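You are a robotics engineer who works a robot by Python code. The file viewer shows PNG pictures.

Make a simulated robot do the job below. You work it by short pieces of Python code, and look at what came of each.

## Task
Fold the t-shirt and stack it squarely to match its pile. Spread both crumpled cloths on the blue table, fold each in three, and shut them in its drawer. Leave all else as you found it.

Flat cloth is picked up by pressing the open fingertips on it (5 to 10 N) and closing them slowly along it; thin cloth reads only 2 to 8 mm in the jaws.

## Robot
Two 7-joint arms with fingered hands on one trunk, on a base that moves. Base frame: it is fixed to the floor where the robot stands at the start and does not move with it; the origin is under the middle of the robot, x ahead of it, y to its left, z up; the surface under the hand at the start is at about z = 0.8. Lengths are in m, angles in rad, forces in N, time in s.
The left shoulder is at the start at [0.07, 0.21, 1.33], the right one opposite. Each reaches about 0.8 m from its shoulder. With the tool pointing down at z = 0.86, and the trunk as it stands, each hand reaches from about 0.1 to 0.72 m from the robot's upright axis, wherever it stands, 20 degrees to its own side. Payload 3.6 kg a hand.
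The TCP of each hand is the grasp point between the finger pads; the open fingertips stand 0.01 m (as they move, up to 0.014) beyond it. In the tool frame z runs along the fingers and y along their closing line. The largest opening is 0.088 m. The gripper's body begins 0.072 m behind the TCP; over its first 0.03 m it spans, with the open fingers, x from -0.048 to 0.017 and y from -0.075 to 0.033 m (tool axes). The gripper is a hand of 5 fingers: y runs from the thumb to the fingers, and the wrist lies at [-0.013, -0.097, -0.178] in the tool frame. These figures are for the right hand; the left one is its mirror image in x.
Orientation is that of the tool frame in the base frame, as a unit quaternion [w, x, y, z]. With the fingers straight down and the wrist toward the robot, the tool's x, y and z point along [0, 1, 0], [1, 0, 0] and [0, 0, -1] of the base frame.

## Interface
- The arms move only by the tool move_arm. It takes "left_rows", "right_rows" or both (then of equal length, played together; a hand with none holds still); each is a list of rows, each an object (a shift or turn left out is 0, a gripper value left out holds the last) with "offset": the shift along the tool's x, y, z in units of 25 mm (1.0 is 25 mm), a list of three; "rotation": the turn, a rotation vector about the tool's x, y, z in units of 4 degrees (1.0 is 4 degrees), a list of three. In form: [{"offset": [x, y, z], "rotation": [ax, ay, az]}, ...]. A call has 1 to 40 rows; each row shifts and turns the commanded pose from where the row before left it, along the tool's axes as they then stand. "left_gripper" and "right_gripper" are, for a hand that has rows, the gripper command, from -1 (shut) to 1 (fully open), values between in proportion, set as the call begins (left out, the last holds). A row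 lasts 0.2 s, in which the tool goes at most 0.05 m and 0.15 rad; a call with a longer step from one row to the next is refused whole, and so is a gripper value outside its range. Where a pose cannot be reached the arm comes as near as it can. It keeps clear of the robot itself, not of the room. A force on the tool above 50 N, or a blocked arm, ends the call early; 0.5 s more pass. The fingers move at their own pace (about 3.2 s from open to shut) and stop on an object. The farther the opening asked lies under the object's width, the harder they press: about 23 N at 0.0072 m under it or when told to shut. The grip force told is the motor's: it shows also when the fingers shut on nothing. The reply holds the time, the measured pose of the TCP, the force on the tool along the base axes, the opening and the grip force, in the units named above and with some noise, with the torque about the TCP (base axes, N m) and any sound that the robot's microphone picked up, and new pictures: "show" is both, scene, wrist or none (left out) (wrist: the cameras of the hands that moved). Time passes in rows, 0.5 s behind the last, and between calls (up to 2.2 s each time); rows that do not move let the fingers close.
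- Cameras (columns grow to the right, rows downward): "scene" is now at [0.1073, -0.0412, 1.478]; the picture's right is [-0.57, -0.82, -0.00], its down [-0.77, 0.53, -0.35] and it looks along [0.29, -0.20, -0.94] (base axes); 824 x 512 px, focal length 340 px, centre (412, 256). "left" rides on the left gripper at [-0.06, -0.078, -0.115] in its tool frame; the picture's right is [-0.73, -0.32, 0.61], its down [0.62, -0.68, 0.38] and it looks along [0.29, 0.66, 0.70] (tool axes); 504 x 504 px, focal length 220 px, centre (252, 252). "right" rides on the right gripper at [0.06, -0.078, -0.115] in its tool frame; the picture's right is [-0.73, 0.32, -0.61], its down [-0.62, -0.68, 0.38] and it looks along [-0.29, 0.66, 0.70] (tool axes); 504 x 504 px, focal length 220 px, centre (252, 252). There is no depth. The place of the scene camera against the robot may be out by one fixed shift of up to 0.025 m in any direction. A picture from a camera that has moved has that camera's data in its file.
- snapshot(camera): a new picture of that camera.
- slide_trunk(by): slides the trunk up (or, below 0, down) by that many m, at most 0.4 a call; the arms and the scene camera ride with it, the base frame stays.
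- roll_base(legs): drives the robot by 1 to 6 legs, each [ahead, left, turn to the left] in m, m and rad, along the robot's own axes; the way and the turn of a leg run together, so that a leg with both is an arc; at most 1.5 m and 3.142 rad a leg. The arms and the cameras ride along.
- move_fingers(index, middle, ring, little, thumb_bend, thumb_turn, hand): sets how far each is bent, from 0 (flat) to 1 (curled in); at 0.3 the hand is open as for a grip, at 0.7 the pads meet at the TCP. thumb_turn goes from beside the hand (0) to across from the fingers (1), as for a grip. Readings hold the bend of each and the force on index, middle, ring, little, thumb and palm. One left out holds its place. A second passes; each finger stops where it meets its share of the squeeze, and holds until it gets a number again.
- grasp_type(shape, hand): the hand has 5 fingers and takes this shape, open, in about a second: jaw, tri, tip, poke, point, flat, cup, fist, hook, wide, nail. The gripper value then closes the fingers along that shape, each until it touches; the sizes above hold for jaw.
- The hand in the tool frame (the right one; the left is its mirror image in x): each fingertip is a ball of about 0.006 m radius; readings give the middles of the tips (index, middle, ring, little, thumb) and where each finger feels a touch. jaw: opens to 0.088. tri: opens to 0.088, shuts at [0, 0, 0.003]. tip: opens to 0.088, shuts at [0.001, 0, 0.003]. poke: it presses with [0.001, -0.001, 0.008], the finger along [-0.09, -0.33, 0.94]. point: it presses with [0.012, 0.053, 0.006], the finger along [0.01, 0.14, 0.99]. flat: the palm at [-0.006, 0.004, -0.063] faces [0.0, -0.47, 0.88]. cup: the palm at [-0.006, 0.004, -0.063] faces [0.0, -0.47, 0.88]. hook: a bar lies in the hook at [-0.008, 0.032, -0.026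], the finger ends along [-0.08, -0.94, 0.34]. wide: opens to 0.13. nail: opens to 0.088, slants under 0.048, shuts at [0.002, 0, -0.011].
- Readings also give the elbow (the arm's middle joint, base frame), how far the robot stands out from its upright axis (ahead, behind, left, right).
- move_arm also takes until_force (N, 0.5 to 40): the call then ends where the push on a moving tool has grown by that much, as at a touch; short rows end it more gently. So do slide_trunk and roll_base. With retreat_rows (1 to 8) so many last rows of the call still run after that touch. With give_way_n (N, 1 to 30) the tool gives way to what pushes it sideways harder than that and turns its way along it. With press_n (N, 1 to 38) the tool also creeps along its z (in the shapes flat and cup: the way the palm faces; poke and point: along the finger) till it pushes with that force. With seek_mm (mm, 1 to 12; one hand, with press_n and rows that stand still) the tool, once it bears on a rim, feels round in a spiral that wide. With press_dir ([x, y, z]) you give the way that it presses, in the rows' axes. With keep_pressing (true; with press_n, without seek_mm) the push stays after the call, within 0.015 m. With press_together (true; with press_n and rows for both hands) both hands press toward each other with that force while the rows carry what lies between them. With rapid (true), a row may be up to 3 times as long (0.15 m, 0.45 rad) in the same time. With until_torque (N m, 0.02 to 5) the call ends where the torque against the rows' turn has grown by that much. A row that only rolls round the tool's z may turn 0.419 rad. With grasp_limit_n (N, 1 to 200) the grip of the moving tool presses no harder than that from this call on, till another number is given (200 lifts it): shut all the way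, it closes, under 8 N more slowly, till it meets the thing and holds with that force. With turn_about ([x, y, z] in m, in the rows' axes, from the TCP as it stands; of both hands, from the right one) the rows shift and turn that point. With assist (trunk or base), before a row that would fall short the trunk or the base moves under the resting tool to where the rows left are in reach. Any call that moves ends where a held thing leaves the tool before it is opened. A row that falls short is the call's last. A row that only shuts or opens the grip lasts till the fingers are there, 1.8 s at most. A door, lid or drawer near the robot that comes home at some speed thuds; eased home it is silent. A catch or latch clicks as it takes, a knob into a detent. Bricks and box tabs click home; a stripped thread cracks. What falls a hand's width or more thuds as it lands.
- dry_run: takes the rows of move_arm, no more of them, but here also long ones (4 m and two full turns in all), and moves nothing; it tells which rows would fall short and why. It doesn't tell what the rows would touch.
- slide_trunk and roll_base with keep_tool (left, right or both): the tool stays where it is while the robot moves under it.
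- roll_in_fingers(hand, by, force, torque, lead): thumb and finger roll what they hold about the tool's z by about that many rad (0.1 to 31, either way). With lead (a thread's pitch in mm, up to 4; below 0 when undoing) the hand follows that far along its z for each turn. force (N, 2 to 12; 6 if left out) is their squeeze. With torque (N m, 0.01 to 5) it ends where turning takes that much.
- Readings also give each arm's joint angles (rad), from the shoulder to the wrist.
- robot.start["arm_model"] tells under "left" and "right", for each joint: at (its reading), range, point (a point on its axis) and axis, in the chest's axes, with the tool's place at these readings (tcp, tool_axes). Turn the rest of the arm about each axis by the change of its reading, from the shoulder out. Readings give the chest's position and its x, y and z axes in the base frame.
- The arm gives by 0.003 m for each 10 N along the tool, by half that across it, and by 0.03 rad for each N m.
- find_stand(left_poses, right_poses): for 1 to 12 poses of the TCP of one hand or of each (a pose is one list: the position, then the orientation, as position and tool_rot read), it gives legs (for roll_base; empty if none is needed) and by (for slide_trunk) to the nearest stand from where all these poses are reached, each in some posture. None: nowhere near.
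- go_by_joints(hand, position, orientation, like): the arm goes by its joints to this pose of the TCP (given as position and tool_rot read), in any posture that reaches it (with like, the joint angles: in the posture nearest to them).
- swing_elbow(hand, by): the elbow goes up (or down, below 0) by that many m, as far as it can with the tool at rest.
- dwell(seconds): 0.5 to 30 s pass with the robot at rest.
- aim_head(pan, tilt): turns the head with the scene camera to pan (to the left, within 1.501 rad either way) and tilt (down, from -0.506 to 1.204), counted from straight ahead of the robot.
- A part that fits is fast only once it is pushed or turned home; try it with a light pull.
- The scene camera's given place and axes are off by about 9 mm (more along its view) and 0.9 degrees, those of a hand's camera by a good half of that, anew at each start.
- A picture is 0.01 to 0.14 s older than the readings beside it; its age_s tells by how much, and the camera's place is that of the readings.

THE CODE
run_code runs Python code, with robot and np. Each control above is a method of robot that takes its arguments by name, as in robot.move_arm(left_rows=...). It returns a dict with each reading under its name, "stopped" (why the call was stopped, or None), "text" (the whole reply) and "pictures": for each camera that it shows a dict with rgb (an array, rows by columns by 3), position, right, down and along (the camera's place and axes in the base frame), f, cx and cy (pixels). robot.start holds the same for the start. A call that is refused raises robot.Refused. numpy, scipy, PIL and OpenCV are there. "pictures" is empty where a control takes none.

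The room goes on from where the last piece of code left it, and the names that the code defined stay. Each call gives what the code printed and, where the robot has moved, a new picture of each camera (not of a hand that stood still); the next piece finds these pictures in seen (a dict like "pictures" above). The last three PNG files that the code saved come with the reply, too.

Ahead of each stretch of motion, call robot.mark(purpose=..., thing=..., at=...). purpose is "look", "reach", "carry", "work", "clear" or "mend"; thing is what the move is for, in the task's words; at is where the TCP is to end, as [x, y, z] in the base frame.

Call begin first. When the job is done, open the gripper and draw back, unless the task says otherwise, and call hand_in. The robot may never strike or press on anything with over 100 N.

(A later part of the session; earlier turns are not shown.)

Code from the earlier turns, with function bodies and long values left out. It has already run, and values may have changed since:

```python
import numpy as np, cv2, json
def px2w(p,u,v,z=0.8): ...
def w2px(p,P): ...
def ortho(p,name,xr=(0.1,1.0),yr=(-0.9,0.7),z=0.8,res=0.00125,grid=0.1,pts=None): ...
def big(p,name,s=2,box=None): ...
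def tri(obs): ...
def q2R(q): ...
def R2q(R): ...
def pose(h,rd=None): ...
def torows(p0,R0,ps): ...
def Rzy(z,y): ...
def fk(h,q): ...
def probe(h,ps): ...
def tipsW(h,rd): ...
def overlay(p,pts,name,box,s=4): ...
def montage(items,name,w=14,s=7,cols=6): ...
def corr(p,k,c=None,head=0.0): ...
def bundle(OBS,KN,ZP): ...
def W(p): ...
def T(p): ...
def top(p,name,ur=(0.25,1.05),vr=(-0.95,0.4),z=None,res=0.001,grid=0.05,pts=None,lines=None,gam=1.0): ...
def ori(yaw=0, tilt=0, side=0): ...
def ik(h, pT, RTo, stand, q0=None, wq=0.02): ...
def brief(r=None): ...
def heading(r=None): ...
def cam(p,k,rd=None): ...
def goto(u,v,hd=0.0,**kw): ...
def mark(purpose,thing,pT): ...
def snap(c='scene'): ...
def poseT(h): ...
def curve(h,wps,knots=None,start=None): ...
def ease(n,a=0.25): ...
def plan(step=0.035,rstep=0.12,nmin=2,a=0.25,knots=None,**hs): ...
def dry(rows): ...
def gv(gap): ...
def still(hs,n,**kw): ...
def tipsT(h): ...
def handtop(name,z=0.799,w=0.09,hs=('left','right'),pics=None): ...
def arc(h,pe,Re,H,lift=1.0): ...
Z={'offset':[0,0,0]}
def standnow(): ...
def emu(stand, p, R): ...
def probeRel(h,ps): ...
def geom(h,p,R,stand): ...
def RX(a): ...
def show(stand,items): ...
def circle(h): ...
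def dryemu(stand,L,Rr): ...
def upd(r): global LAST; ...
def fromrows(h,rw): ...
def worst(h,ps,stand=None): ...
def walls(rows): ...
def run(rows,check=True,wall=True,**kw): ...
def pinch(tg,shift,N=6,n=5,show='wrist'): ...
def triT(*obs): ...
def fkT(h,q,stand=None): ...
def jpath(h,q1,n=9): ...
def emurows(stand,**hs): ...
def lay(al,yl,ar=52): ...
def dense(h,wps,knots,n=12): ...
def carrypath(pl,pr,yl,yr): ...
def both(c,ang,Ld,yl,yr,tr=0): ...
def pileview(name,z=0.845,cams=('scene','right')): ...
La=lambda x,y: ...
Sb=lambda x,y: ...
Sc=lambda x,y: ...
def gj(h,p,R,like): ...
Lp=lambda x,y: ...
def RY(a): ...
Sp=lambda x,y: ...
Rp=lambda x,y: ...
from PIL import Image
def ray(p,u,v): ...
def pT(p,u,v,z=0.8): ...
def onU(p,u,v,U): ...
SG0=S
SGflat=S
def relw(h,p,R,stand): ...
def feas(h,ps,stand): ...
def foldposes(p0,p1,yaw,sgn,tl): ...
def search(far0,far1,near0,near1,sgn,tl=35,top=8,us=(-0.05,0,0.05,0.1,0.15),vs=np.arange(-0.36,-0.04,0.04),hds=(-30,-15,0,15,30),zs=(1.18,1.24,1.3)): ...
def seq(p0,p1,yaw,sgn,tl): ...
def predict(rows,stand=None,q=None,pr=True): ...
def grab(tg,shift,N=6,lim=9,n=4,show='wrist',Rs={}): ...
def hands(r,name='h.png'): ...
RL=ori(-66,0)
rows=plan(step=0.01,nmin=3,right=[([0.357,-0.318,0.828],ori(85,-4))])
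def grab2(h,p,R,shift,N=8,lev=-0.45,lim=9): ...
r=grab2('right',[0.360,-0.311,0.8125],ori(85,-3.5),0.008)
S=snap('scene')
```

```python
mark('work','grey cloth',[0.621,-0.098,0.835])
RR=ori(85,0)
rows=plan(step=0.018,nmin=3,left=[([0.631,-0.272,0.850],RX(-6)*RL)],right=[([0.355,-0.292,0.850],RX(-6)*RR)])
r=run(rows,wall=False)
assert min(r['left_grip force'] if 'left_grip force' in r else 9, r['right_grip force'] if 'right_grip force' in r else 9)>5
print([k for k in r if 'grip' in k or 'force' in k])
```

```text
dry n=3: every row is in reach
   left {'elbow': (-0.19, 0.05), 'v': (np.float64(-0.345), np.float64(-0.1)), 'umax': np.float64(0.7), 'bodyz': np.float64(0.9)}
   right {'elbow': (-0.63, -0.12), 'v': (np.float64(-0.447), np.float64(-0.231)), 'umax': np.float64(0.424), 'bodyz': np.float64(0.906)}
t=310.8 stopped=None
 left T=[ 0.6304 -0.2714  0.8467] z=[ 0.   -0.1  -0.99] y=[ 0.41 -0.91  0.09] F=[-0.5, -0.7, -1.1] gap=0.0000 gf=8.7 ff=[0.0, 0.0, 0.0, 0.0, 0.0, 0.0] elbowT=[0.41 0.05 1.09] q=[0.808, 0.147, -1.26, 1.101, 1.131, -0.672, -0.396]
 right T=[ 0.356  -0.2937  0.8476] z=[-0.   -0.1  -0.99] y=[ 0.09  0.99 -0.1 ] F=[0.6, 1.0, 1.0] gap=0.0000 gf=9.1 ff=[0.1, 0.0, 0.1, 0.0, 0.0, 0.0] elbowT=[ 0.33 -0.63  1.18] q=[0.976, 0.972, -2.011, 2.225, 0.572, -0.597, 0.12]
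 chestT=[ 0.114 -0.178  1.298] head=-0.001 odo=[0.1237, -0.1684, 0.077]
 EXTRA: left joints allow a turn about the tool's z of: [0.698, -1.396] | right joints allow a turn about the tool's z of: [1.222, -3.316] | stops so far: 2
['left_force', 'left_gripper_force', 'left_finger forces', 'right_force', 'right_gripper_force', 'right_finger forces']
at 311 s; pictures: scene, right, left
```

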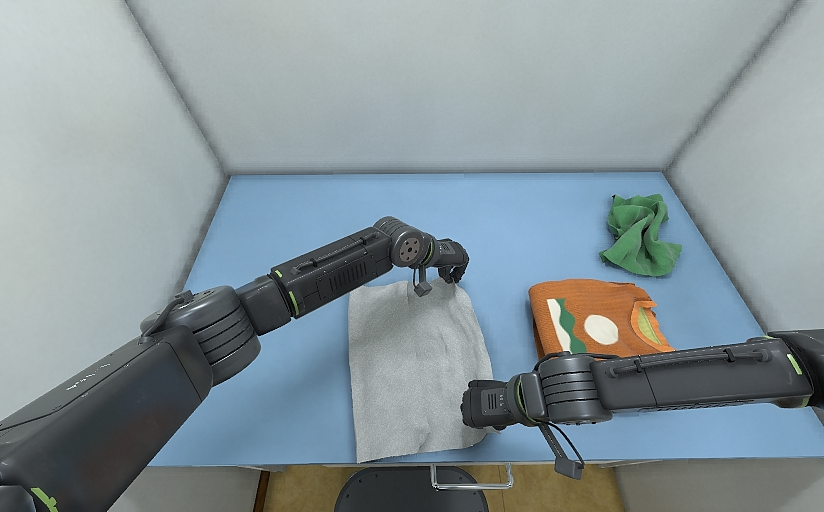

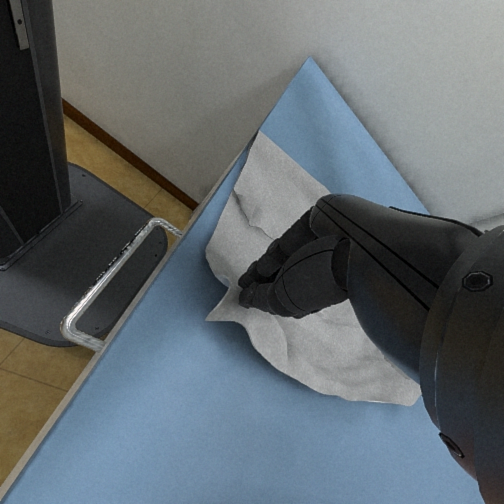

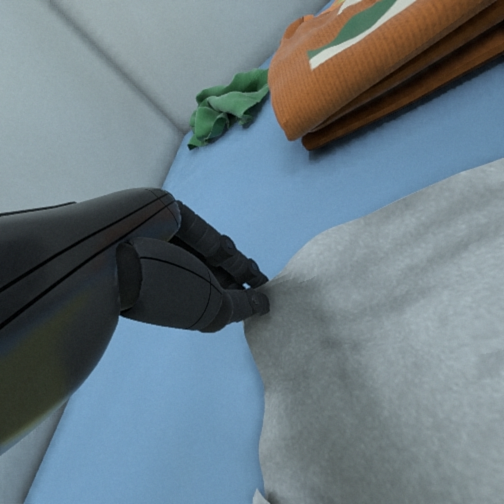

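```python
rows=plan(step=0.022,rstep=0.1,knots=[0.42,0.78,1.0],
  left=[([0.629,-0.205,0.888],RX(-20)*RL),([0.625,-0.132,0.868],RX(-33)*RL),([0.623,-0.100,0.836],RX(-40)*RL)],
  right=[([0.345,-0.240,0.884],RX(-20)*RR),([0.343,-0.180,0.866],RX(-33)*RR),([0.343,-0.152,0.836],RX(-40)*RR)])
predict(rows)
r=run(rows,wall=True,show='both'); hands(r)
S=cam(r['pictures']['scene'],'S'); top(S,'t.png',ur=(0.25,0.75),vr=(-0.47,0.2),res=0.0005,z=0.806)
```

```text
left elbow v 0.06 0.15 z 1.05 1.09 end [0.34 0.13 1.05] [ 0.48  0.36 -0.63  0.88  2.1  -1.04 -1.61]
right elbow v -0.62 -0.37 z 1.13 1.18 end [ 0.44 -0.37  1.13] [ 1.03  0.04 -2.03  1.82  0.88 -1.37  0.5 ]
dry n=14: every row is in reach
   left {'elbow': (-0.19, 0.18), 'v': (np.float64(-0.331), np.float64(0.146)), 'umax': np.float64(0.699), 'bodyz': np.float64(0.852)}
   right {'elbow': (-0.63, -0.08), 'v': (np.float64(-0.427), np.float64(-0.052)), 'umax': np.float64(0.42), 'bodyz': np.float64(0.887)}
t=315.0 stopped=None
 left T=[ 0.6226 -0.1001  0.8355] z=[-0.   -0.65 -0.76] y=[ 0.41 -0.7   0.59] F=[-1.0, 0.2, 1.5] gap=0.0000 gf=9.0 ff=[0.0, 0.0, 0.0, 0.0, 0.0, 0.0] elbowT=[0.34 0.13 1.05] q=[0.483, 0.37, -0.658, 0.874, 2.131, -1.031, -1.623]
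 right T=[ 0.3423 -0.1519  0.8352] z=[-0.   -0.64 -0.77] y=[ 0.09  0.77 -0.64] F=[0.1, 0.6, 0.4] gap=0.0000 gf=9.2 ff=[0.0, 0.0, 0.0, 0.1, 0.1, 0.1] elbowT=[ 0.45 -0.36  1.15] q=[1.114, -0.002, -2.112, 1.82, 0.934, -1.295, 0.567]
 chestT=[ 0.114 -0.176  1.298] head=-0.001 odo=[0.1237, -0.1684, 0.077]
 EXTRA: left joints allow a turn about the tool's z of: [0.349, -0.698] | right joints allow a turn about the tool's z of: [0.698, -1.396] | stops so far: 2
at 315 s; pictures: scene, right, left, h.png, t.png
```

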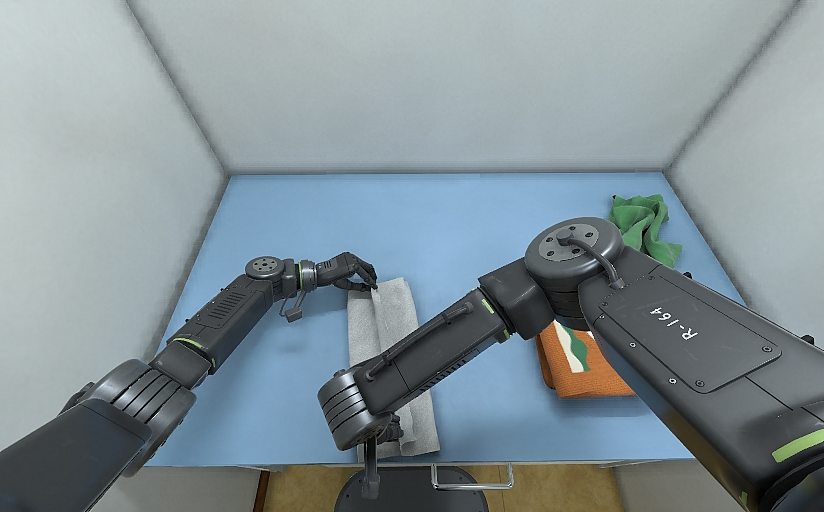

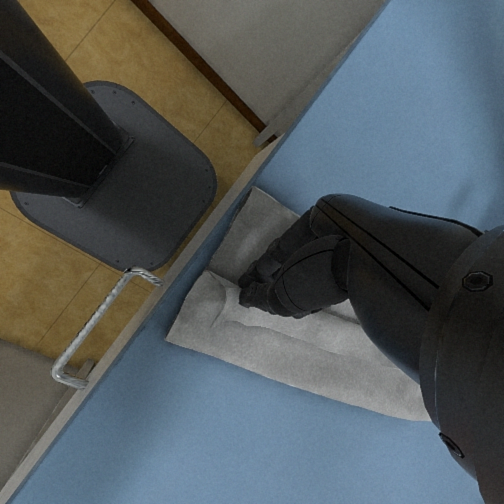

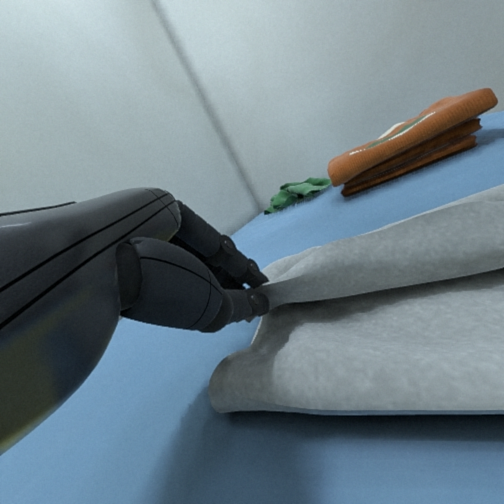

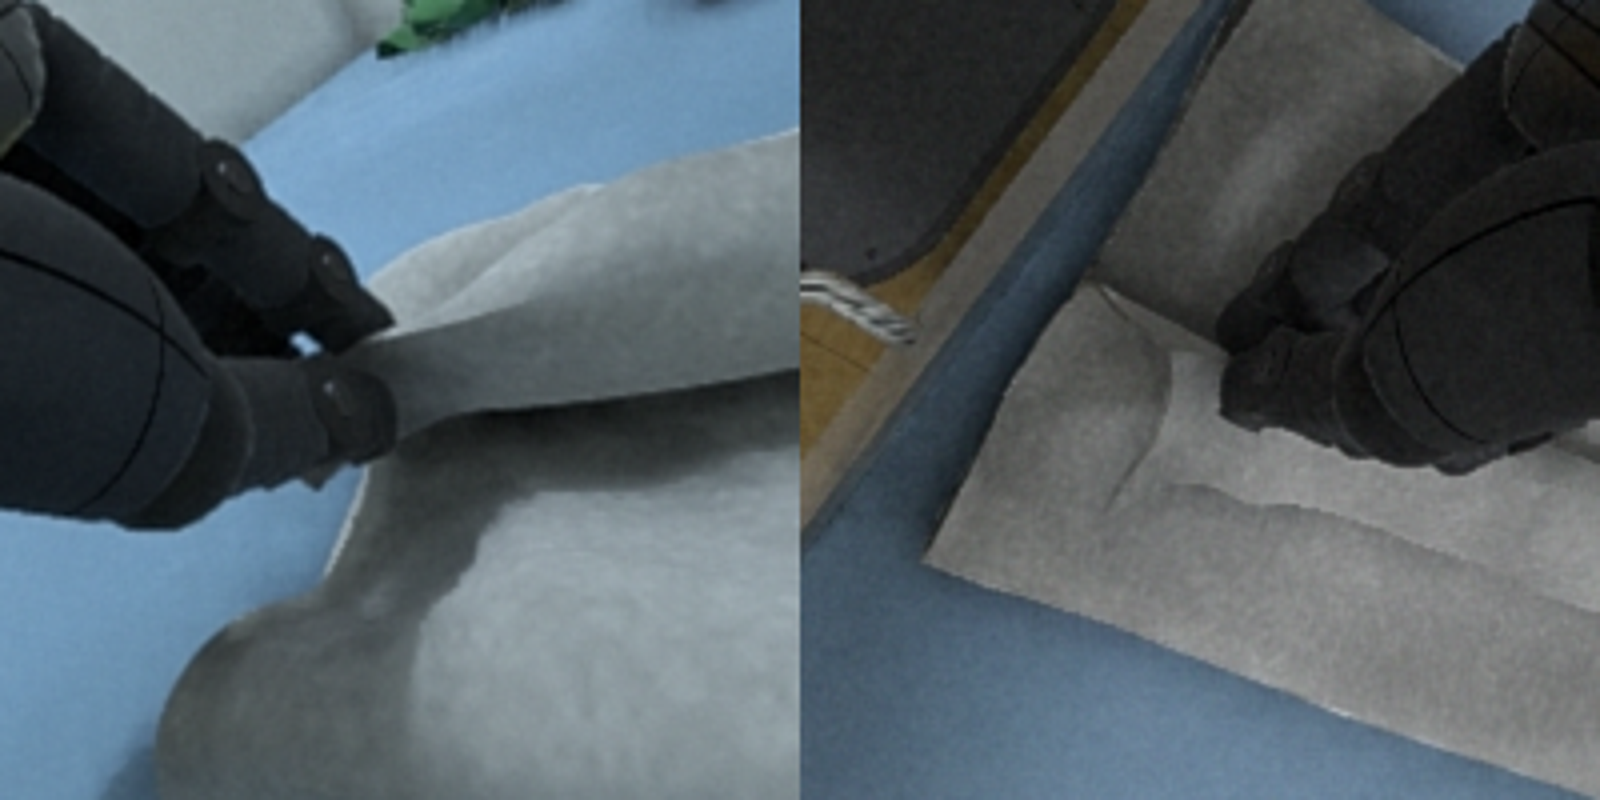

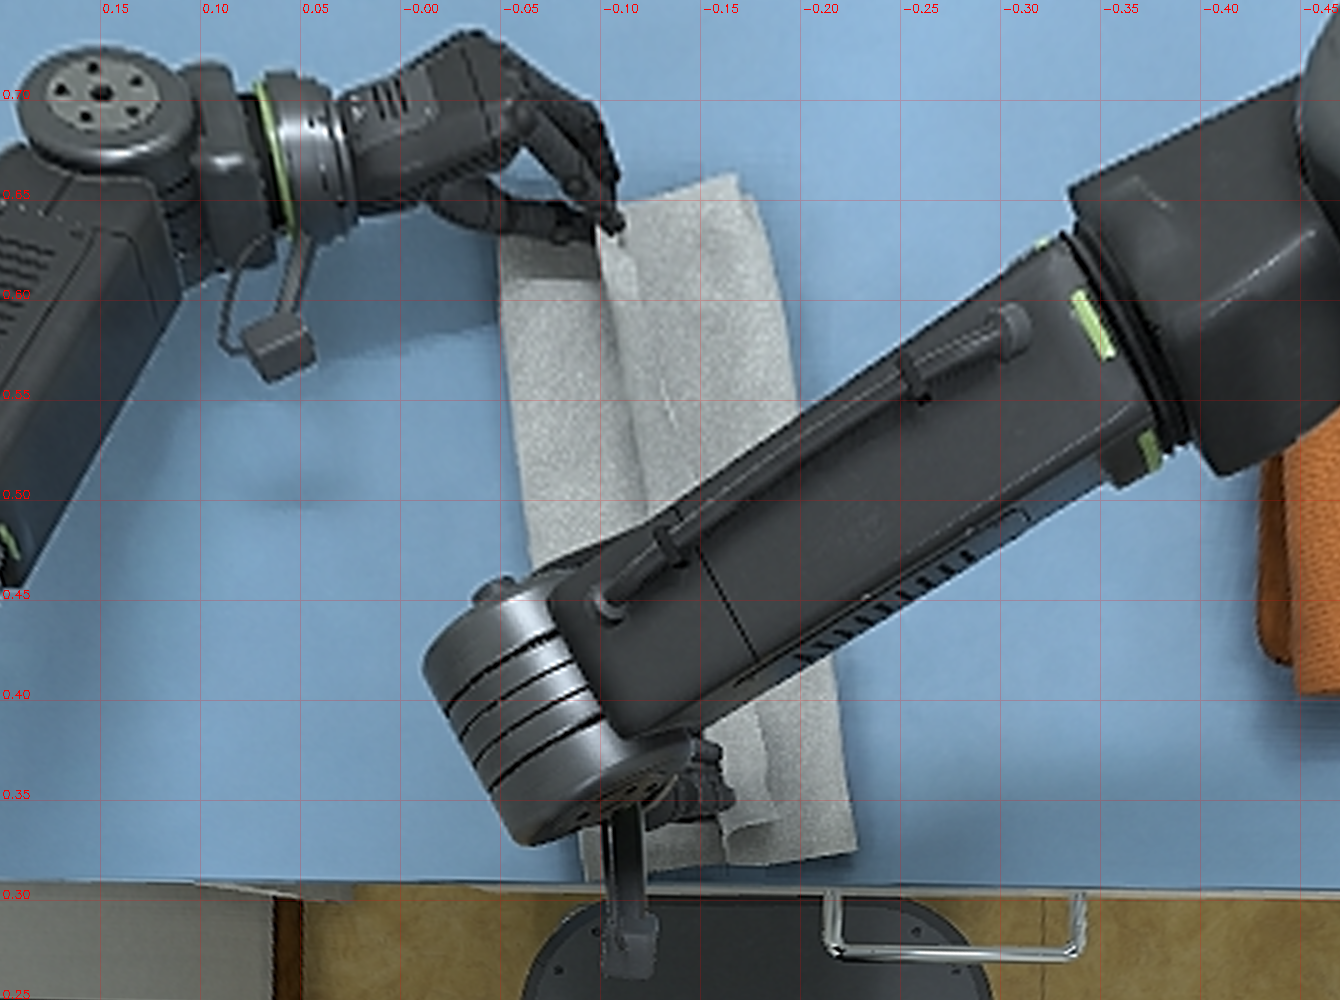

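```python
mark('clear','grey cloth',[0.60,-0.02,0.90])
still(['left','right'],3,left_gripper=gv(0.022),right_gripper=gv(0.024))
rows=plan(step=0.022,rstep=0.11,knots=[0.45,1.0],
  left=[([0.618,-0.048,0.832],RX(-36)*RL),([0.600,-0.005,0.890],RX(-20)*ori(-55,0))],
  right=[([0.338,-0.098,0.834],RX(-34)*RR),([0.325,-0.085,0.890],RX(-10)*ori(80,0))])
predict(rows)
r=run(rows,wall=True,show='both'); hands(r)
S=cam(r['pictures']['scene'],'S'); top(S,'t.png',ur=(0.25,0.75),vr=(-0.47,0.2),res=0.0005,z=0.806)
```

```text
t=316.7 stopped=None
 left T=[ 0.6226 -0.1001  0.8355] z=[-0.   -0.65 -0.76] y=[ 0.41 -0.7   0.59] F=[-1.1, 0.1, 1.6] gap=0.0203 gf=0.0 ff=[0.1, 0.0, 0.0, 0.0, 0.0, 0.0] elbowT=[0.34 0.13 1.05] q=[0.483, 0.37, -0.658, 0.874, 2.131, -1.031, -1.623]
 right T=[ 0.3423 -0.1518  0.8353] z=[-0.   -0.64 -0.77] y=[ 0.09  0.77 -0.64] F=[0.2, 0.8, 0.7] gap=0.0250 gf=0.0 ff=[0.0, 0.1, 0.0, 0.0, 0.1, 0.0] elbowT=[ 0.45 -0.36  1.15] q=[1.114, -0.002, -2.112, 1.82, 0.934, -1.295, 0.567]
 chestT=[ 0.114 -0.176  1.298] head=-0.001 odo=[0.1237, -0.1684, 0.077]
 EXTRA: left joints allow a turn about the tool's z of: [0.349, -0.698] | right joints allow a turn about the tool's z of: [0.698, -1.396] | stops so far: 2
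left elbow v 0.13 0.25 z 1.05 1.11 end [0.3  0.25 1.11] [ 0.45  0.84 -0.82  1.54  1.76 -0.7  -0.87]
right elbow v -0.41 -0.33 z 1.14 1.15 end [ 0.44 -0.41  1.14] [ 1.05  0.17 -1.99  2.11  0.52 -1.11  0.79]
dry n=9: every row is in reach
   left {'elbow': (-0.09, 0.27), 'v': (np.float64(-0.142), np.float64(0.2)), 'umax': np.float64(0.691), 'bodyz': np.float64(0.851)}
   right {'elbow': (-0.44, -0.08), 'v': (np.float64(-0.21), np.float64(-0.02)), 'umax': np.float64(0.407), 'bodyz': np.float64(0.886)}
Traceback (most recent call last):
  File "code118", line 7, in <module>
    r=run(rows,wall=True,show='both'); hands(r)
  File "code29", line 26, in run
    if not walls(rows) and wall: raise RuntimeError('may touch a wall')
                                 ^^^^^^^^^^^^^^^^^^^^^^^^^^^^^^^^^^^^^^
RuntimeError: may touch a wall
at 317 s; pictures: scene, right, left
```

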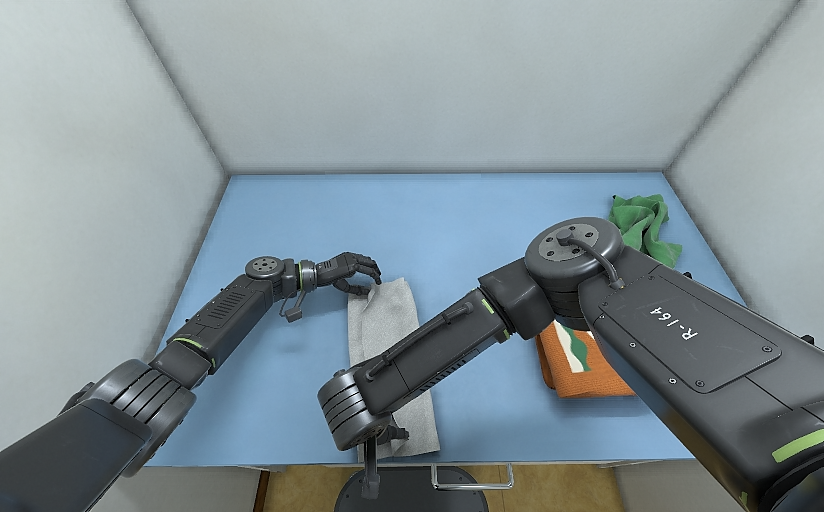

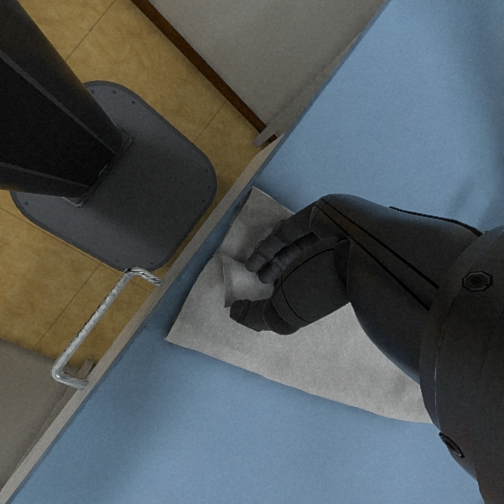

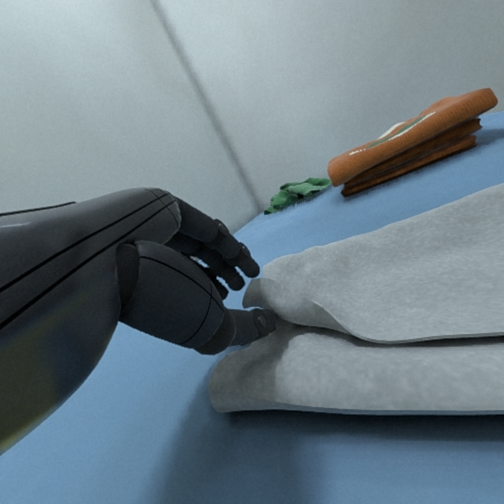

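```python
rows=plan(step=0.022,rstep=0.11,knots=[0.5,1.0],
  left=[([0.619,-0.048,0.830],RX(-36)*RL),([0.630,-0.030,0.885],RX(-15)*ori(-55,0))],
  right=[([0.335,-0.094,0.830],RX(-32)*RR),([0.325,-0.085,0.885],RX(-10)*ori(80,0))])
predict(rows)
r=run(rows,wall=True,show='both'); hands(r)
S=cam(r['pictures']['scene'],'S'); top(S,'t.png',ur=(0.25,0.75),vr=(-0.47,0.2),res=0.0005,z=0.806)
```

```text
left elbow v 0.13 0.23 z 1.05 1.1 end [0.33 0.23 1.1 ] [ 0.57  0.74 -0.91  1.46  1.58 -0.72 -0.72]
right elbow v -0.41 -0.34 z 1.14 1.15 end [ 0.44 -0.41  1.14] [ 1.05  0.17 -2.    2.09  0.51 -1.1   0.79]
dry n=10: every row is in reach
   left {'elbow': (-0.11, 0.24), 'v': (np.float64(-0.143), np.float64(0.193)), 'umax': np.float64(0.704), 'bodyz': np.float64(0.851)}
   right {'elbow': (-0.44, -0.08), 'v': (np.float64(-0.21), np.float64(-0.022)), 'umax': np.float64(0.407), 'bodyz': np.float64(0.886)}
t=319.3 stopped=None
 left T=[ 0.6296 -0.0298  0.8853] z=[ 0.01 -0.26 -0.97] y=[ 0.58 -0.79  0.22] F=[-0.6, 0.1, -0.3] gap=0.0203 gf=0.1 ff=[0.0, 0.1, 0.0, 0.0, 0.0, 0.1] elbowT=[0.33 0.23 1.11] q=[0.611, 0.773, -0.979, 1.477, 1.621, -0.67, -0.726]
 right T=[ 0.3252 -0.0842  0.8849] z=[-0.   -0.18 -0.98] y=[ 0.17  0.97 -0.17] F=[0.6, 1.2, 0.3] gap=0.0250 gf=0.1 ff=[0.0, 0.1, 0.0, 0.0, 0.1, 0.0] elbowT=[ 0.42 -0.42  1.1 ] q=[0.908, 0.211, -1.874, 2.089, 0.494, -1.187, 0.642]
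 chestT=[ 0.114 -0.175  1.297] head=-0.001 odo=[0.1237, -0.1684, 0.077]
 EXTRA: left joints allow a turn about the tool's z of: [1.222, -0.175] | right joints allow a turn about the tool's z of: [0.349, -2.094] | stops so far: 2
at 319 s; pictures: scene, right, left, h.png, t.png
```

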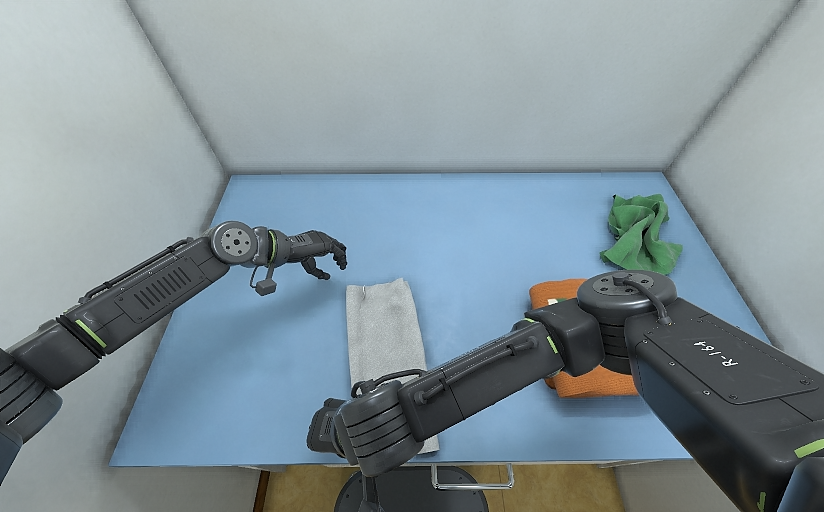

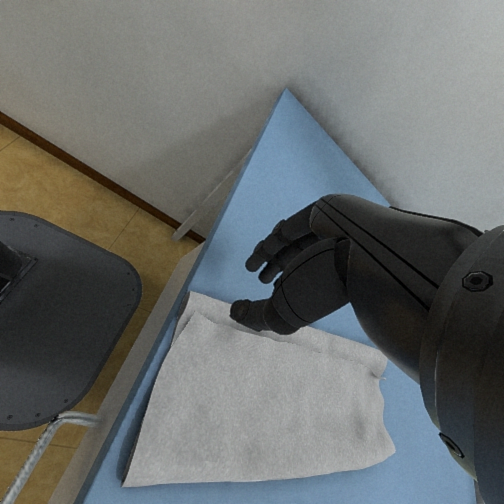

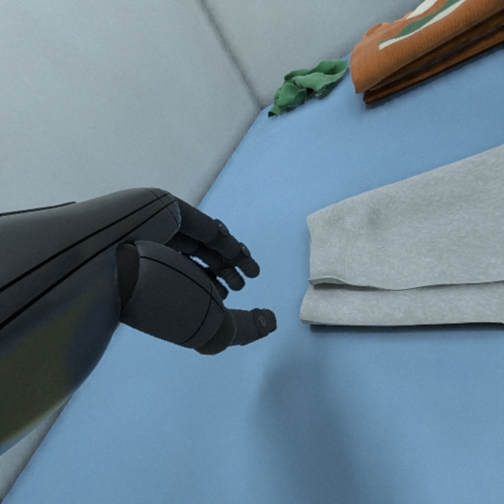

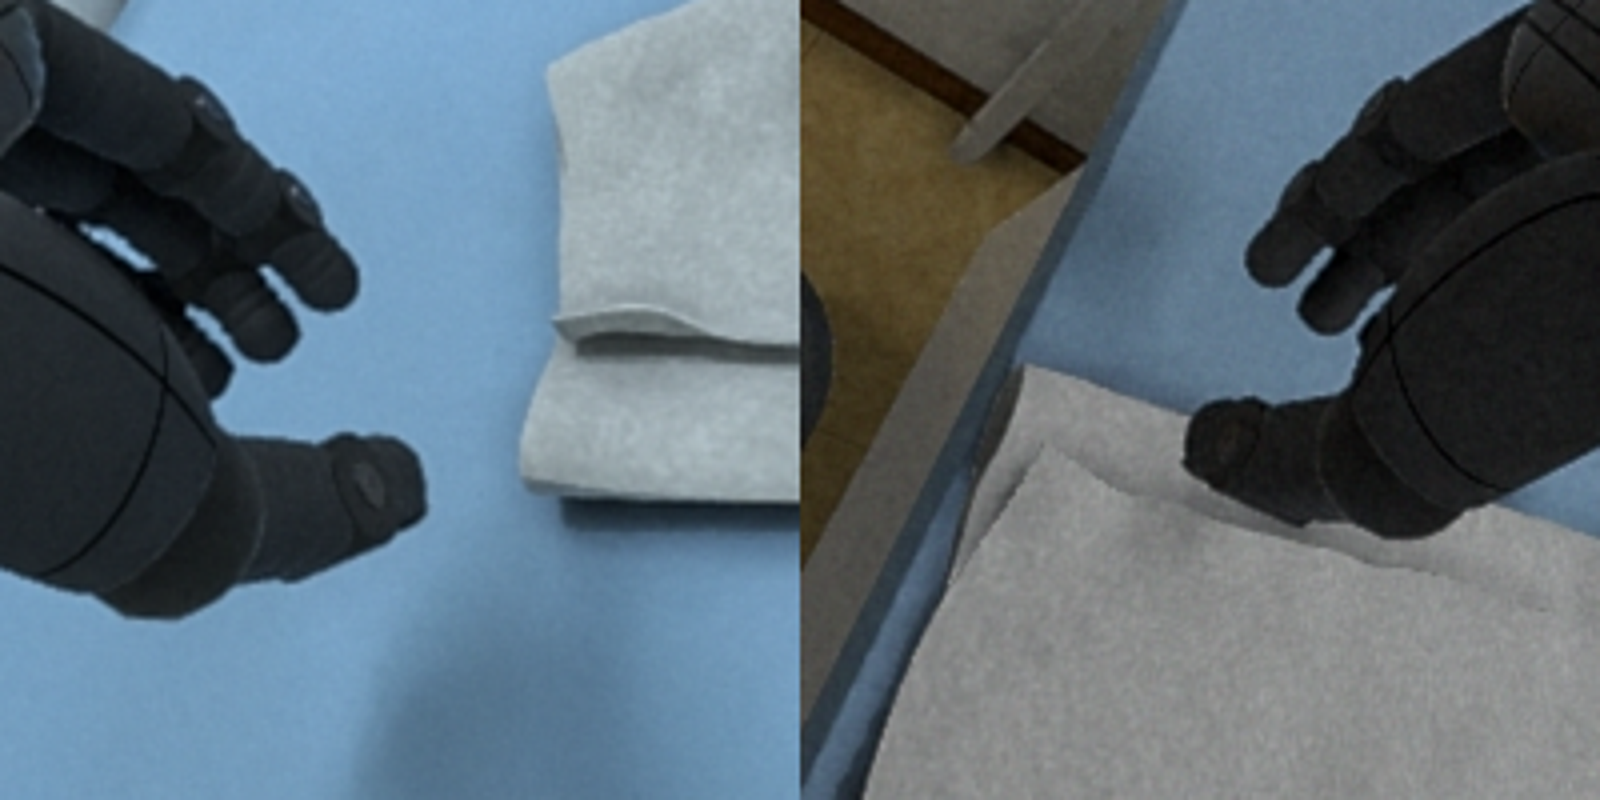

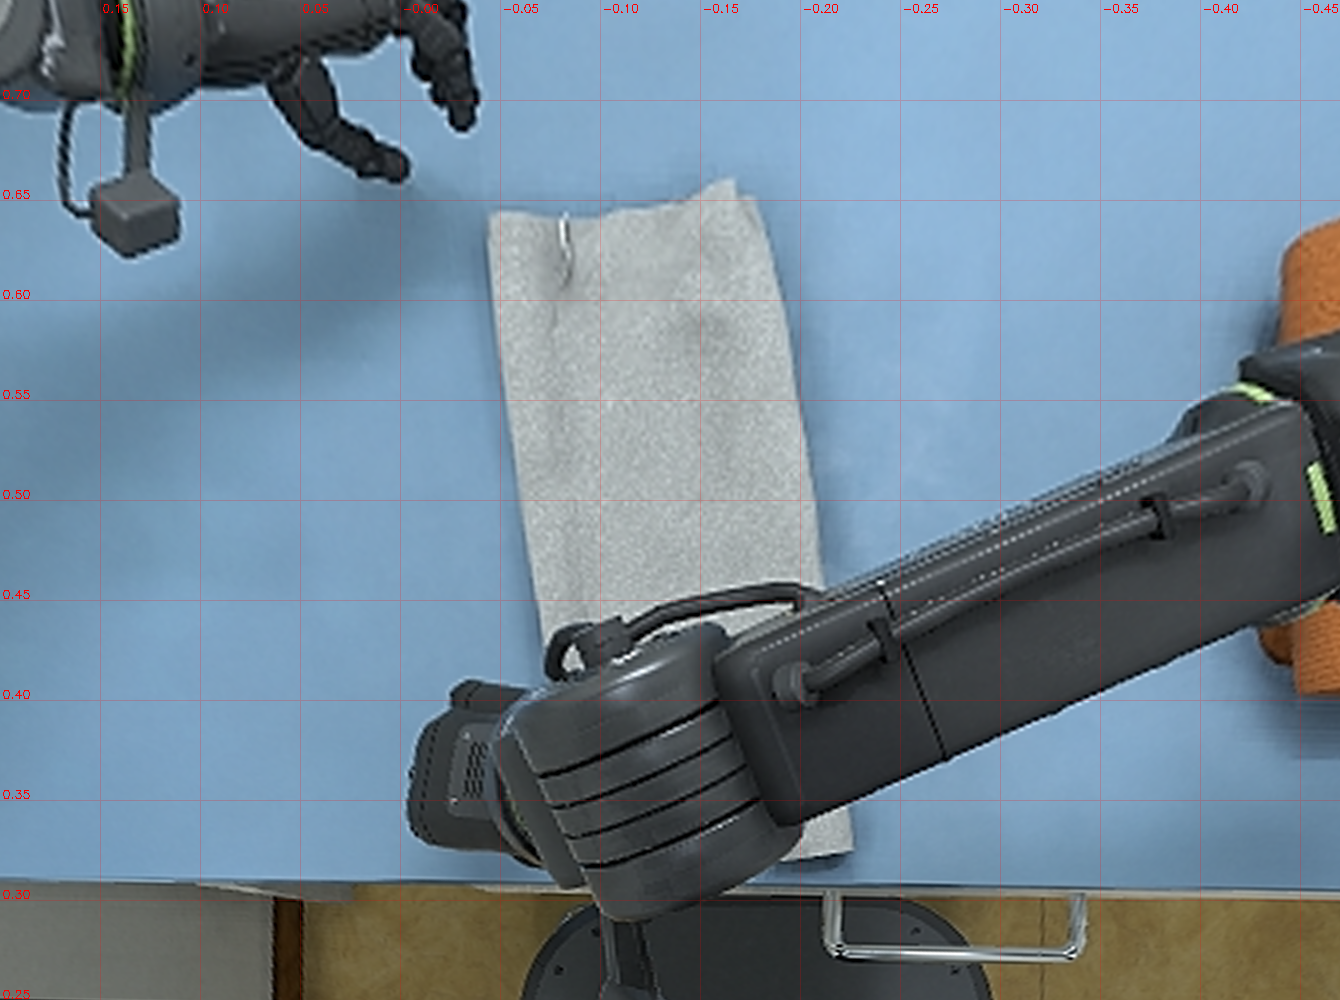

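```python
Sa=S; Rc=cam(r['pictures']['right'],'R')
big(SG0,'a.png',6,(280,365,590,420)); big(SGflat,'b.png',6,(280,365,590,420)); big(Sa,'c.png',8,(400,450,540,505))
a=Image.open('a.png'); c=Image.open('c.png')
im=Image.new('RGB',(1860,330+440)); im.paste(a,(0,0)); im.paste(c,(0,330)); im.save('a.png')
import os; os.remove('b.png'); os.remove('c.png')
```

```text
at 319 s; pictures: a.png
```

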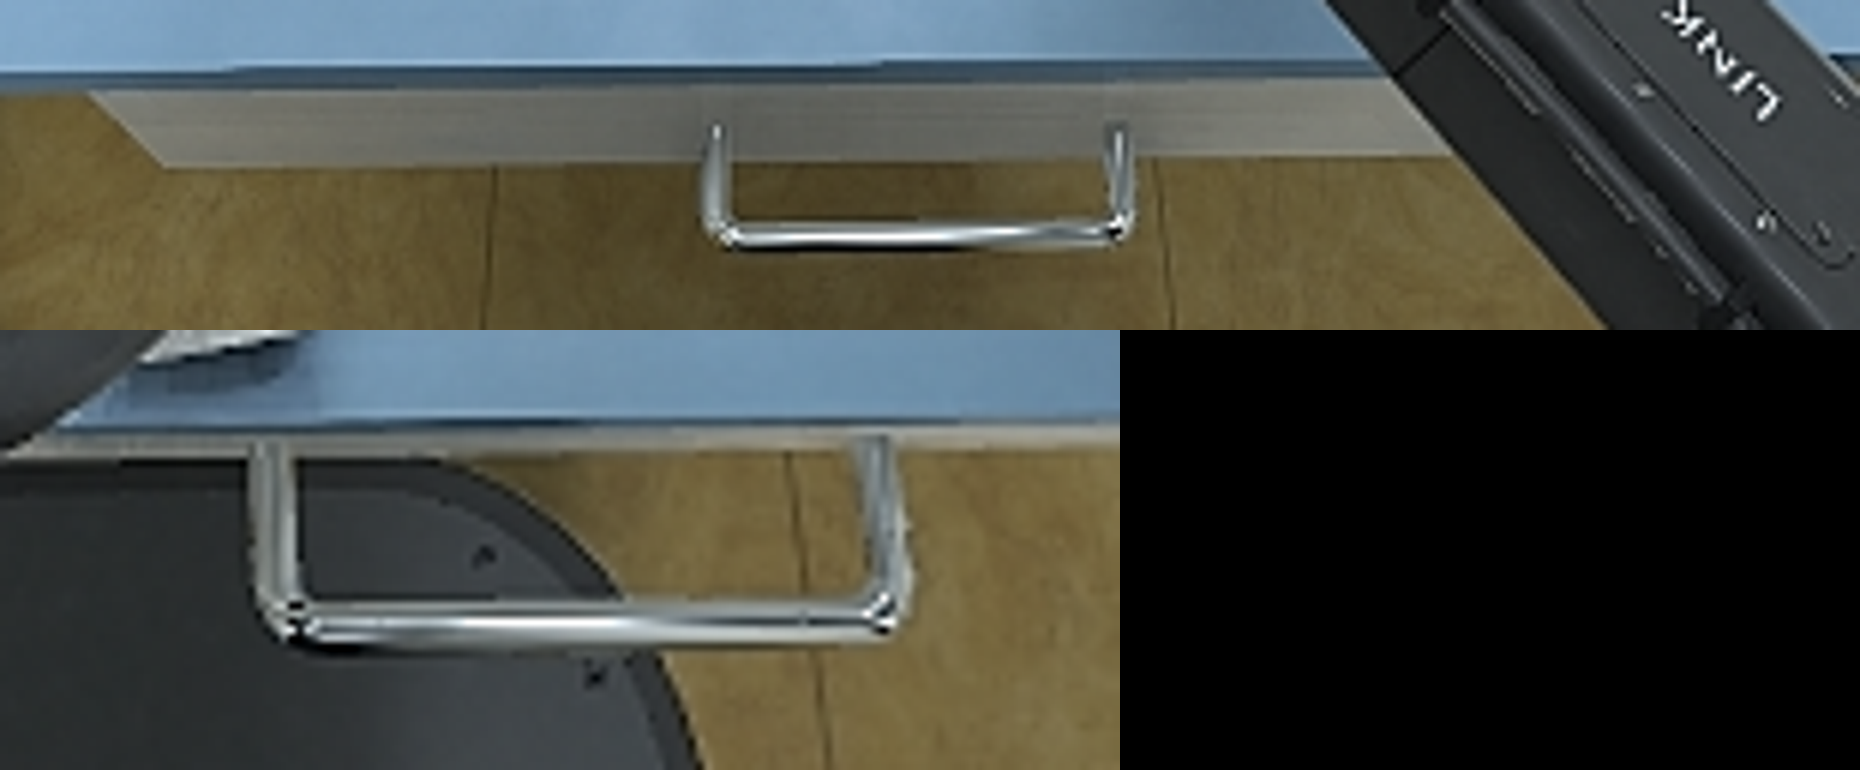

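```python
A=lambda x,y:(SG0,280+x/6,365+y/6)
C=lambda x,y:(Sa,400+x/8,450+(y-330)/8)
print('left bend',triT(A(727,235),C(295,622),(Rc,56,421)))
print('left bend',triT(A(727,235),C(295,622)))
print('right bend',triT(A(1118,230),C(880,616)))
print('left root',triT(A(717,128),C(272,445)))
print('right root',triT(A(1120,128),C(875,438)))
print('front bottom left', [onU(SG0,*A(163,168)[1:],U).round(3) for U in (0.307,0.315)], 'top left',[onU(SG0,*A(90,95)[1:],U).round(3) for U in (0.307,0.315)])
print('front bottom right', [onU(SGflat,557,390,U).round(3) for U in (0.307,0.315)])
print(robot.start['text'][:1500])
```

```text
left bend (array([ 0.275, -0.225,  0.711]), [[-0.1, 0.5], [-0.0, 0.3], [1.4, 0.8]])
left bend (array([ 0.276, -0.225,  0.713]), [[-0.1, 0.0], [0.1, -0.0]])
right bend (array([ 0.275, -0.358,  0.714]), [[-0.3, 0.2], [0.4, -0.2]])
left root (array([ 0.31 , -0.221,  0.718]), [[-0.1, 0.1], [0.1, -0.1]])
right root (array([ 0.309, -0.363,  0.711]), [[-0.1, 0.0], [0.1, -0.0]])
front bottom left [array([ 0.307, -0.022,  0.689]), array([ 0.315, -0.013,  0.655])] top left [array([ 0.307, -0.023,  0.785]), array([ 0.315, -0.014,  0.755])]
front bottom right [array([ 0.307, -0.57 ,  0.668]), array([ 0.315, -0.584,  0.633])]
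time: 0.0
left_position: [0.41, -0.0212, 0.9242]
left_tool_rot: [-0.001, 0.707, 0.707, 0.001]
left_force: [0.0, 0.0, 0.0]
left_torque: [0.0, 0.0, 0.0]
left_finger_gap: 0.0877
left_gripper_force: 0.1
left_shape: jaw
left_bend: [0.3, 0.3, 0.3, 0.3, 0.3, 0.97]
left_finger forces: [0.0, 0.1, 0.0, 0.1, 0.0, 0.0]
left_fingertips: [[-0.0055, 0.0487, 0.0014], [0.0095, 0.0496, 0.0028], [0.0225, 0.05, 0.0004], [0.036, 0.048, -0.016], [-0.0003, -0.0493, 0.0012]]
left_joint angles: [-0.017, -0.093, -0.672, 1.894, -0.464, -1.405, 0.602]
left_elbow: [0.087, 0.164, 1.025]
right_position: [0.3264, -0.4668, 0.9163]
right_tool_rot: [0.0, 0.707, 0.707, 0.0]
right_force: [0.0, 0.0, 0.0]
right_torque: [0.0, 0.0, 0.0]
right_finger_gap: 0.0877
right_gripper_force: 0.0
right_shape: jaw
right_bend: [0.3, 0.3, 0.3, 0.3, 0.3, 0.97]
right_finger forces: [0.1, 0.1, 0.1, 0.0, 0.0, 0.1]
right_fingertips: [[0.0054, 0.0487, 0.0024], [-0.0089, 0.0498, 0.0037], [-0.0231, 0.0499, -0.0003], [-0.0358, 0.0478, -0.0159], [-0.0007, -0.0496, 0.0004]]
right_joint angles: [-0.813, 0.86, 0.464, 1.927, 0.958, -0.688, -0.016]
right_elbow: [-0.05, -0.451, 1.18]
trunk travel left (down, up): [-0.865, 0.075]
robot x, y, heading: [-0.0003, 0.0026, 0.006]
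stands out: [0.47, 0.27, 0.27, 0.54]
chest position: [0.0011, -0.0023, 1.3294]
chest axes: [[1.0, 0.0, -0.0008], [0.0, 1.0, 0.0018], [0.0008, -0.0018, 1.0]]
head pan, tilt: [-0.602, 1.213]
at 319 s; pictures: none, as the robot has not moved
```

```python
mark('reach','drawer',[0.278,-0.279,0.708])
goto(-0.21,-0.21,0.0); brief()
RH=ori(0,30); zt=RH.apply([0,0,1]); bar=np.array([0.275,-0.279,0.713])
rows=plan(step=0.035,rstep=0.13,knots=[0.6,1.0],right=[([0.16,-0.255,0.83],ori(22,25)),(bar-0.045*zt,RH)])
predict(rows)
r=run(rows,show='both',right_gripper=gv(0.032),grasp_limit_n=200)
Rc=cam(r['pictures']['right'],'R')
im=Rc['rgb'].copy()
for v in (-0.225,-0.358):
    for u in (0.275,0.31):
        uv,_=w2px(Rc,W([u,v,0.713])); cv2.circle(im,(int(uv[0]),int(uv[1])),2,(255,0,255),-1)
Image.fromarray(im).resize((1008,1008),Image.BICUBIC).save('h.png')
```

```text
t=322.2 stopped=None
 left T=[ 0.3112 -0.0609  0.8845] z=[ 0.   -0.26 -0.97] y=[ 0.58 -0.79  0.21] F=[-0.6, 0.3, -0.1] gap=0.0203 gf=0.1 ff=[0.1, 0.0, 0.1, 0.1, 0.0, 0.0] elbowT=[0.01 0.2  1.11] q=[0.614, 0.771, -0.981, 1.471, 1.618, -0.675, -0.721]
 right T=[ 0.0071 -0.1165  0.8849] z=[-0.   -0.18 -0.98] y=[ 0.17  0.97 -0.18] F=[0.2, 0.8, 1.2] gap=0.0250 gf=0.0 ff=[0.1, 0.0, 0.1, 0.0, 0.0, 0.0] elbowT=[ 0.1  -0.46  1.1 ] q=[0.909, 0.211, -1.873, 2.087, 0.496, -1.187, 0.641]
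 chestT=[-0.204 -0.208  1.297] head=0.002 odo=[-0.1889, -0.2251, 0.078]
 EXTRA: stops so far: 2
right elbow v -0.6 -0.46 z 1.03 1.1 end [-0.02 -0.51  1.03] [ 0.37  0.4  -1.44  1.34 -0.89 -1.05  1.96]
dry n=19: every row is in reach
   right {'elbow': (-0.6, -0.11), 'v': (np.float64(-0.389), np.float64(-0.06)), 'umax': np.float64(0.304), 'bodyz': np.float64(0.784)}
t=326.5 stopped=None
 left T=[ 0.3105 -0.0611  0.8848] z=[ 0.   -0.26 -0.97] y=[ 0.58 -0.79  0.21] F=[-0.3, 0.2, 0.4] gap=0.0203 gf=0.0 ff=[0.1, 0.0, 0.0, 0.1, 0.0, 0.0] elbowT=[0.01 0.2  1.11] q=[0.616, 0.771, -0.981, 1.473, 1.618, -0.675, -0.721]
 right T=[ 0.2516 -0.2784  0.7522] z=[ 0.5   0.   -0.87] y=[0.87 0.   0.5 ] F=[0.4, 0.2, 1.2] gap=0.0328 gf=0.1 ff=[0.0, 0.0, 0.1, 0.0, 0.0, 0.1] elbowT=[-0.03 -0.51  1.02] q=[0.363, 0.393, -1.424, 1.346, -0.899, -1.042, 1.948]
 chestT=[-0.205 -0.209  1.297] head=0.002 odo=[-0.1889, -0.2251, 0.078]
 EXTRA: right joints allow a turn about the tool's z of: [1.396, -4.887] | stops so far: 2
at 327 s; pictures: scene, right, left, h.png
```

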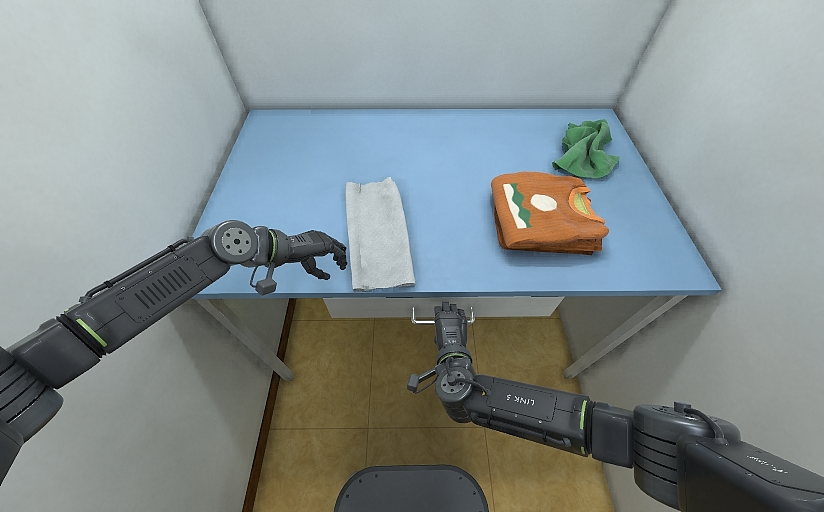

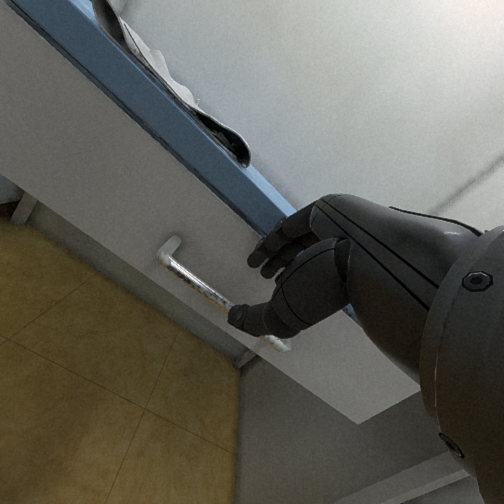

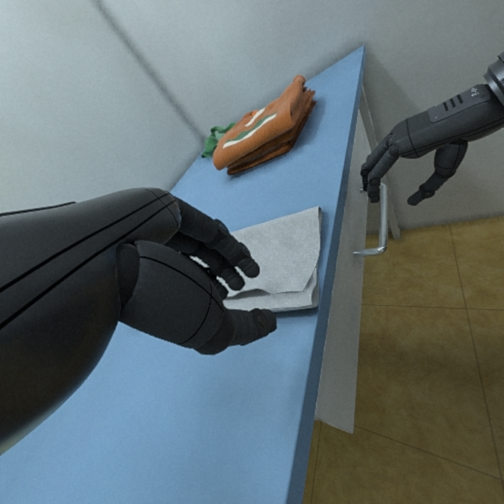

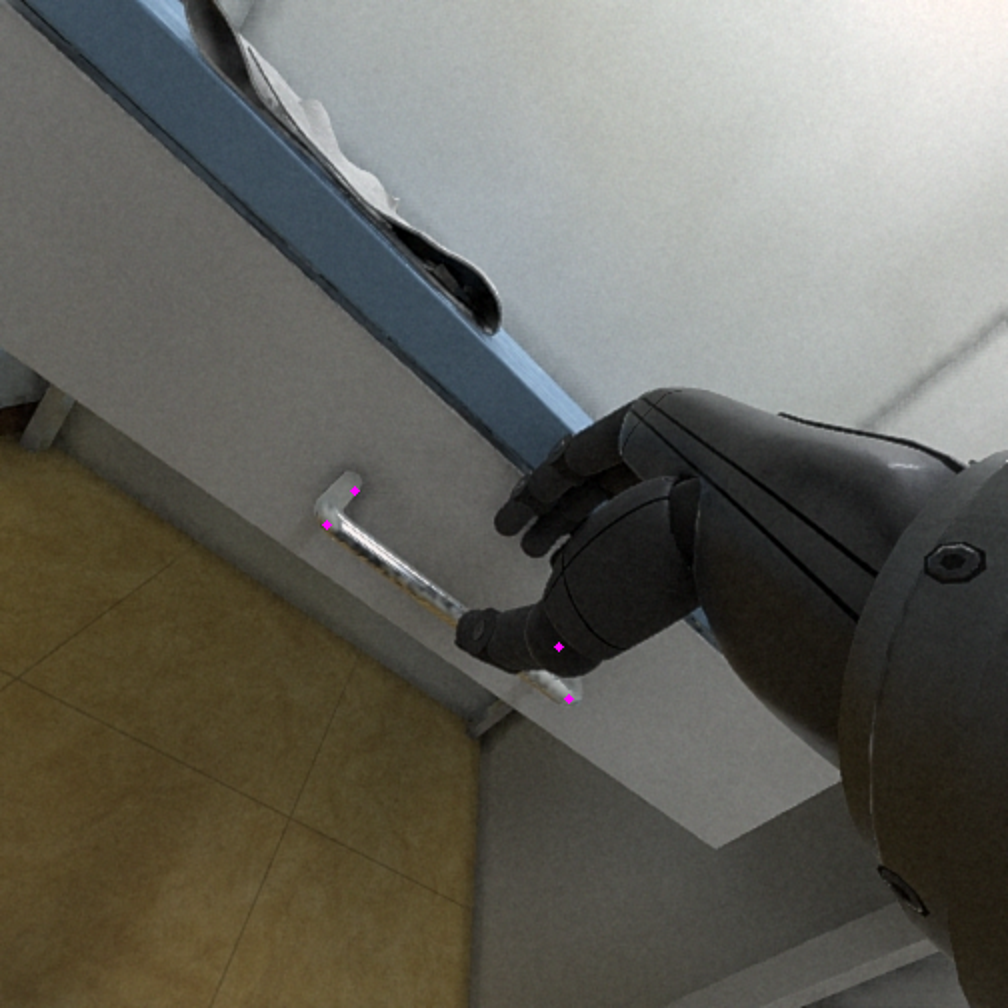

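```python
rows=plan(step=0.014,nmin=3,right=[([0.276,-0.279,0.710],RH)])
run(rows)
r=still(['right'],5,right_gripper=-1,show='both'); hands(r); print(tipsT('right').round(3))
```

```text
dry n=5: every row is in reach
   right {'elbow': (-0.51, -0.2), 'v': (np.float64(-0.352), np.float64(-0.194)), 'umax': np.float64(0.328), 'bodyz': np.float64(0.742)}
t=328.1 stopped=None
 left T=[ 0.3102 -0.0609  0.885 ] z=[ 0.   -0.26 -0.97] y=[ 0.58 -0.79  0.21] F=[-0.1, 0.3, 0.0] gap=0.0203 gf=0.1 ff=[0.0, 0.0, 0.1, 0.1, 0.0, 0.1] elbowT=[0.01 0.2  1.11] q=[0.616, 0.771, -0.981, 1.471, 1.618, -0.675, -0.721]
 right T=[ 0.2753 -0.2795  0.71  ] z=[ 0.5  -0.   -0.87] y=[ 0.87 -0.    0.5 ] F=[-2.3, -0.3, 2.2] gap=0.0322 gf=0.2 ff=[0.0, 3.2, 0.1, 0.1, 0.0, 0.0] elbowT=[-0.02 -0.47  1.02] q=[0.391, 0.255, -1.426, 1.011, -0.993, -0.929, 2.129]
 chestT=[-0.205 -0.208  1.297] head=0.002 odo=[-0.1889, -0.2251, 0.078]
 EXTRA: right joints allow a turn about the tool's z of: [1.047, -1.92] | stops so far: 2
t=331.1 stopped=None
 left T=[ 0.3108 -0.0611  0.8847] z=[ 0.   -0.26 -0.97] y=[ 0.58 -0.79  0.21] F=[-0.4, 0.3, 0.2] gap=0.0203 gf=0.1 ff=[0.1, 0.0, 0.0, 0.0, 0.0, 0.0] elbowT=[0.01 0.2  1.11] q=[0.614, 0.773, -0.981, 1.475, 1.616, -0.675, -0.719]
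 right T=[ 0.2767 -0.2797  0.7082] z=[ 0.5  -0.   -0.87] y=[0.87 0.01 0.5 ] F=[0.4, -0.4, 0.0] gap=0.0004 gf=22.5 ff=[8.3, 2.1, 2.6, 5.6, 22.4, 0.0] elbowT=[-0.02 -0.47  1.02] q=[0.393, 0.251, -1.429, 1.0, -0.997, -0.925, 2.131]
 chestT=[-0.204 -0.209  1.297] head=0.002 odo=[-0.1889, -0.2251, 0.078]
 EXTRA: right joints allow a turn about the tool's z of: [1.047, -1.92] | stops so far: 2
[[ 0.279 -0.275  0.707]
 [ 0.278 -0.289  0.708]
 [ 0.279 -0.301  0.71 ]
 [ 0.277 -0.315  0.72 ]
 [ 0.272 -0.28   0.704]]
at 331 s; pictures: scene, right, h.png
```

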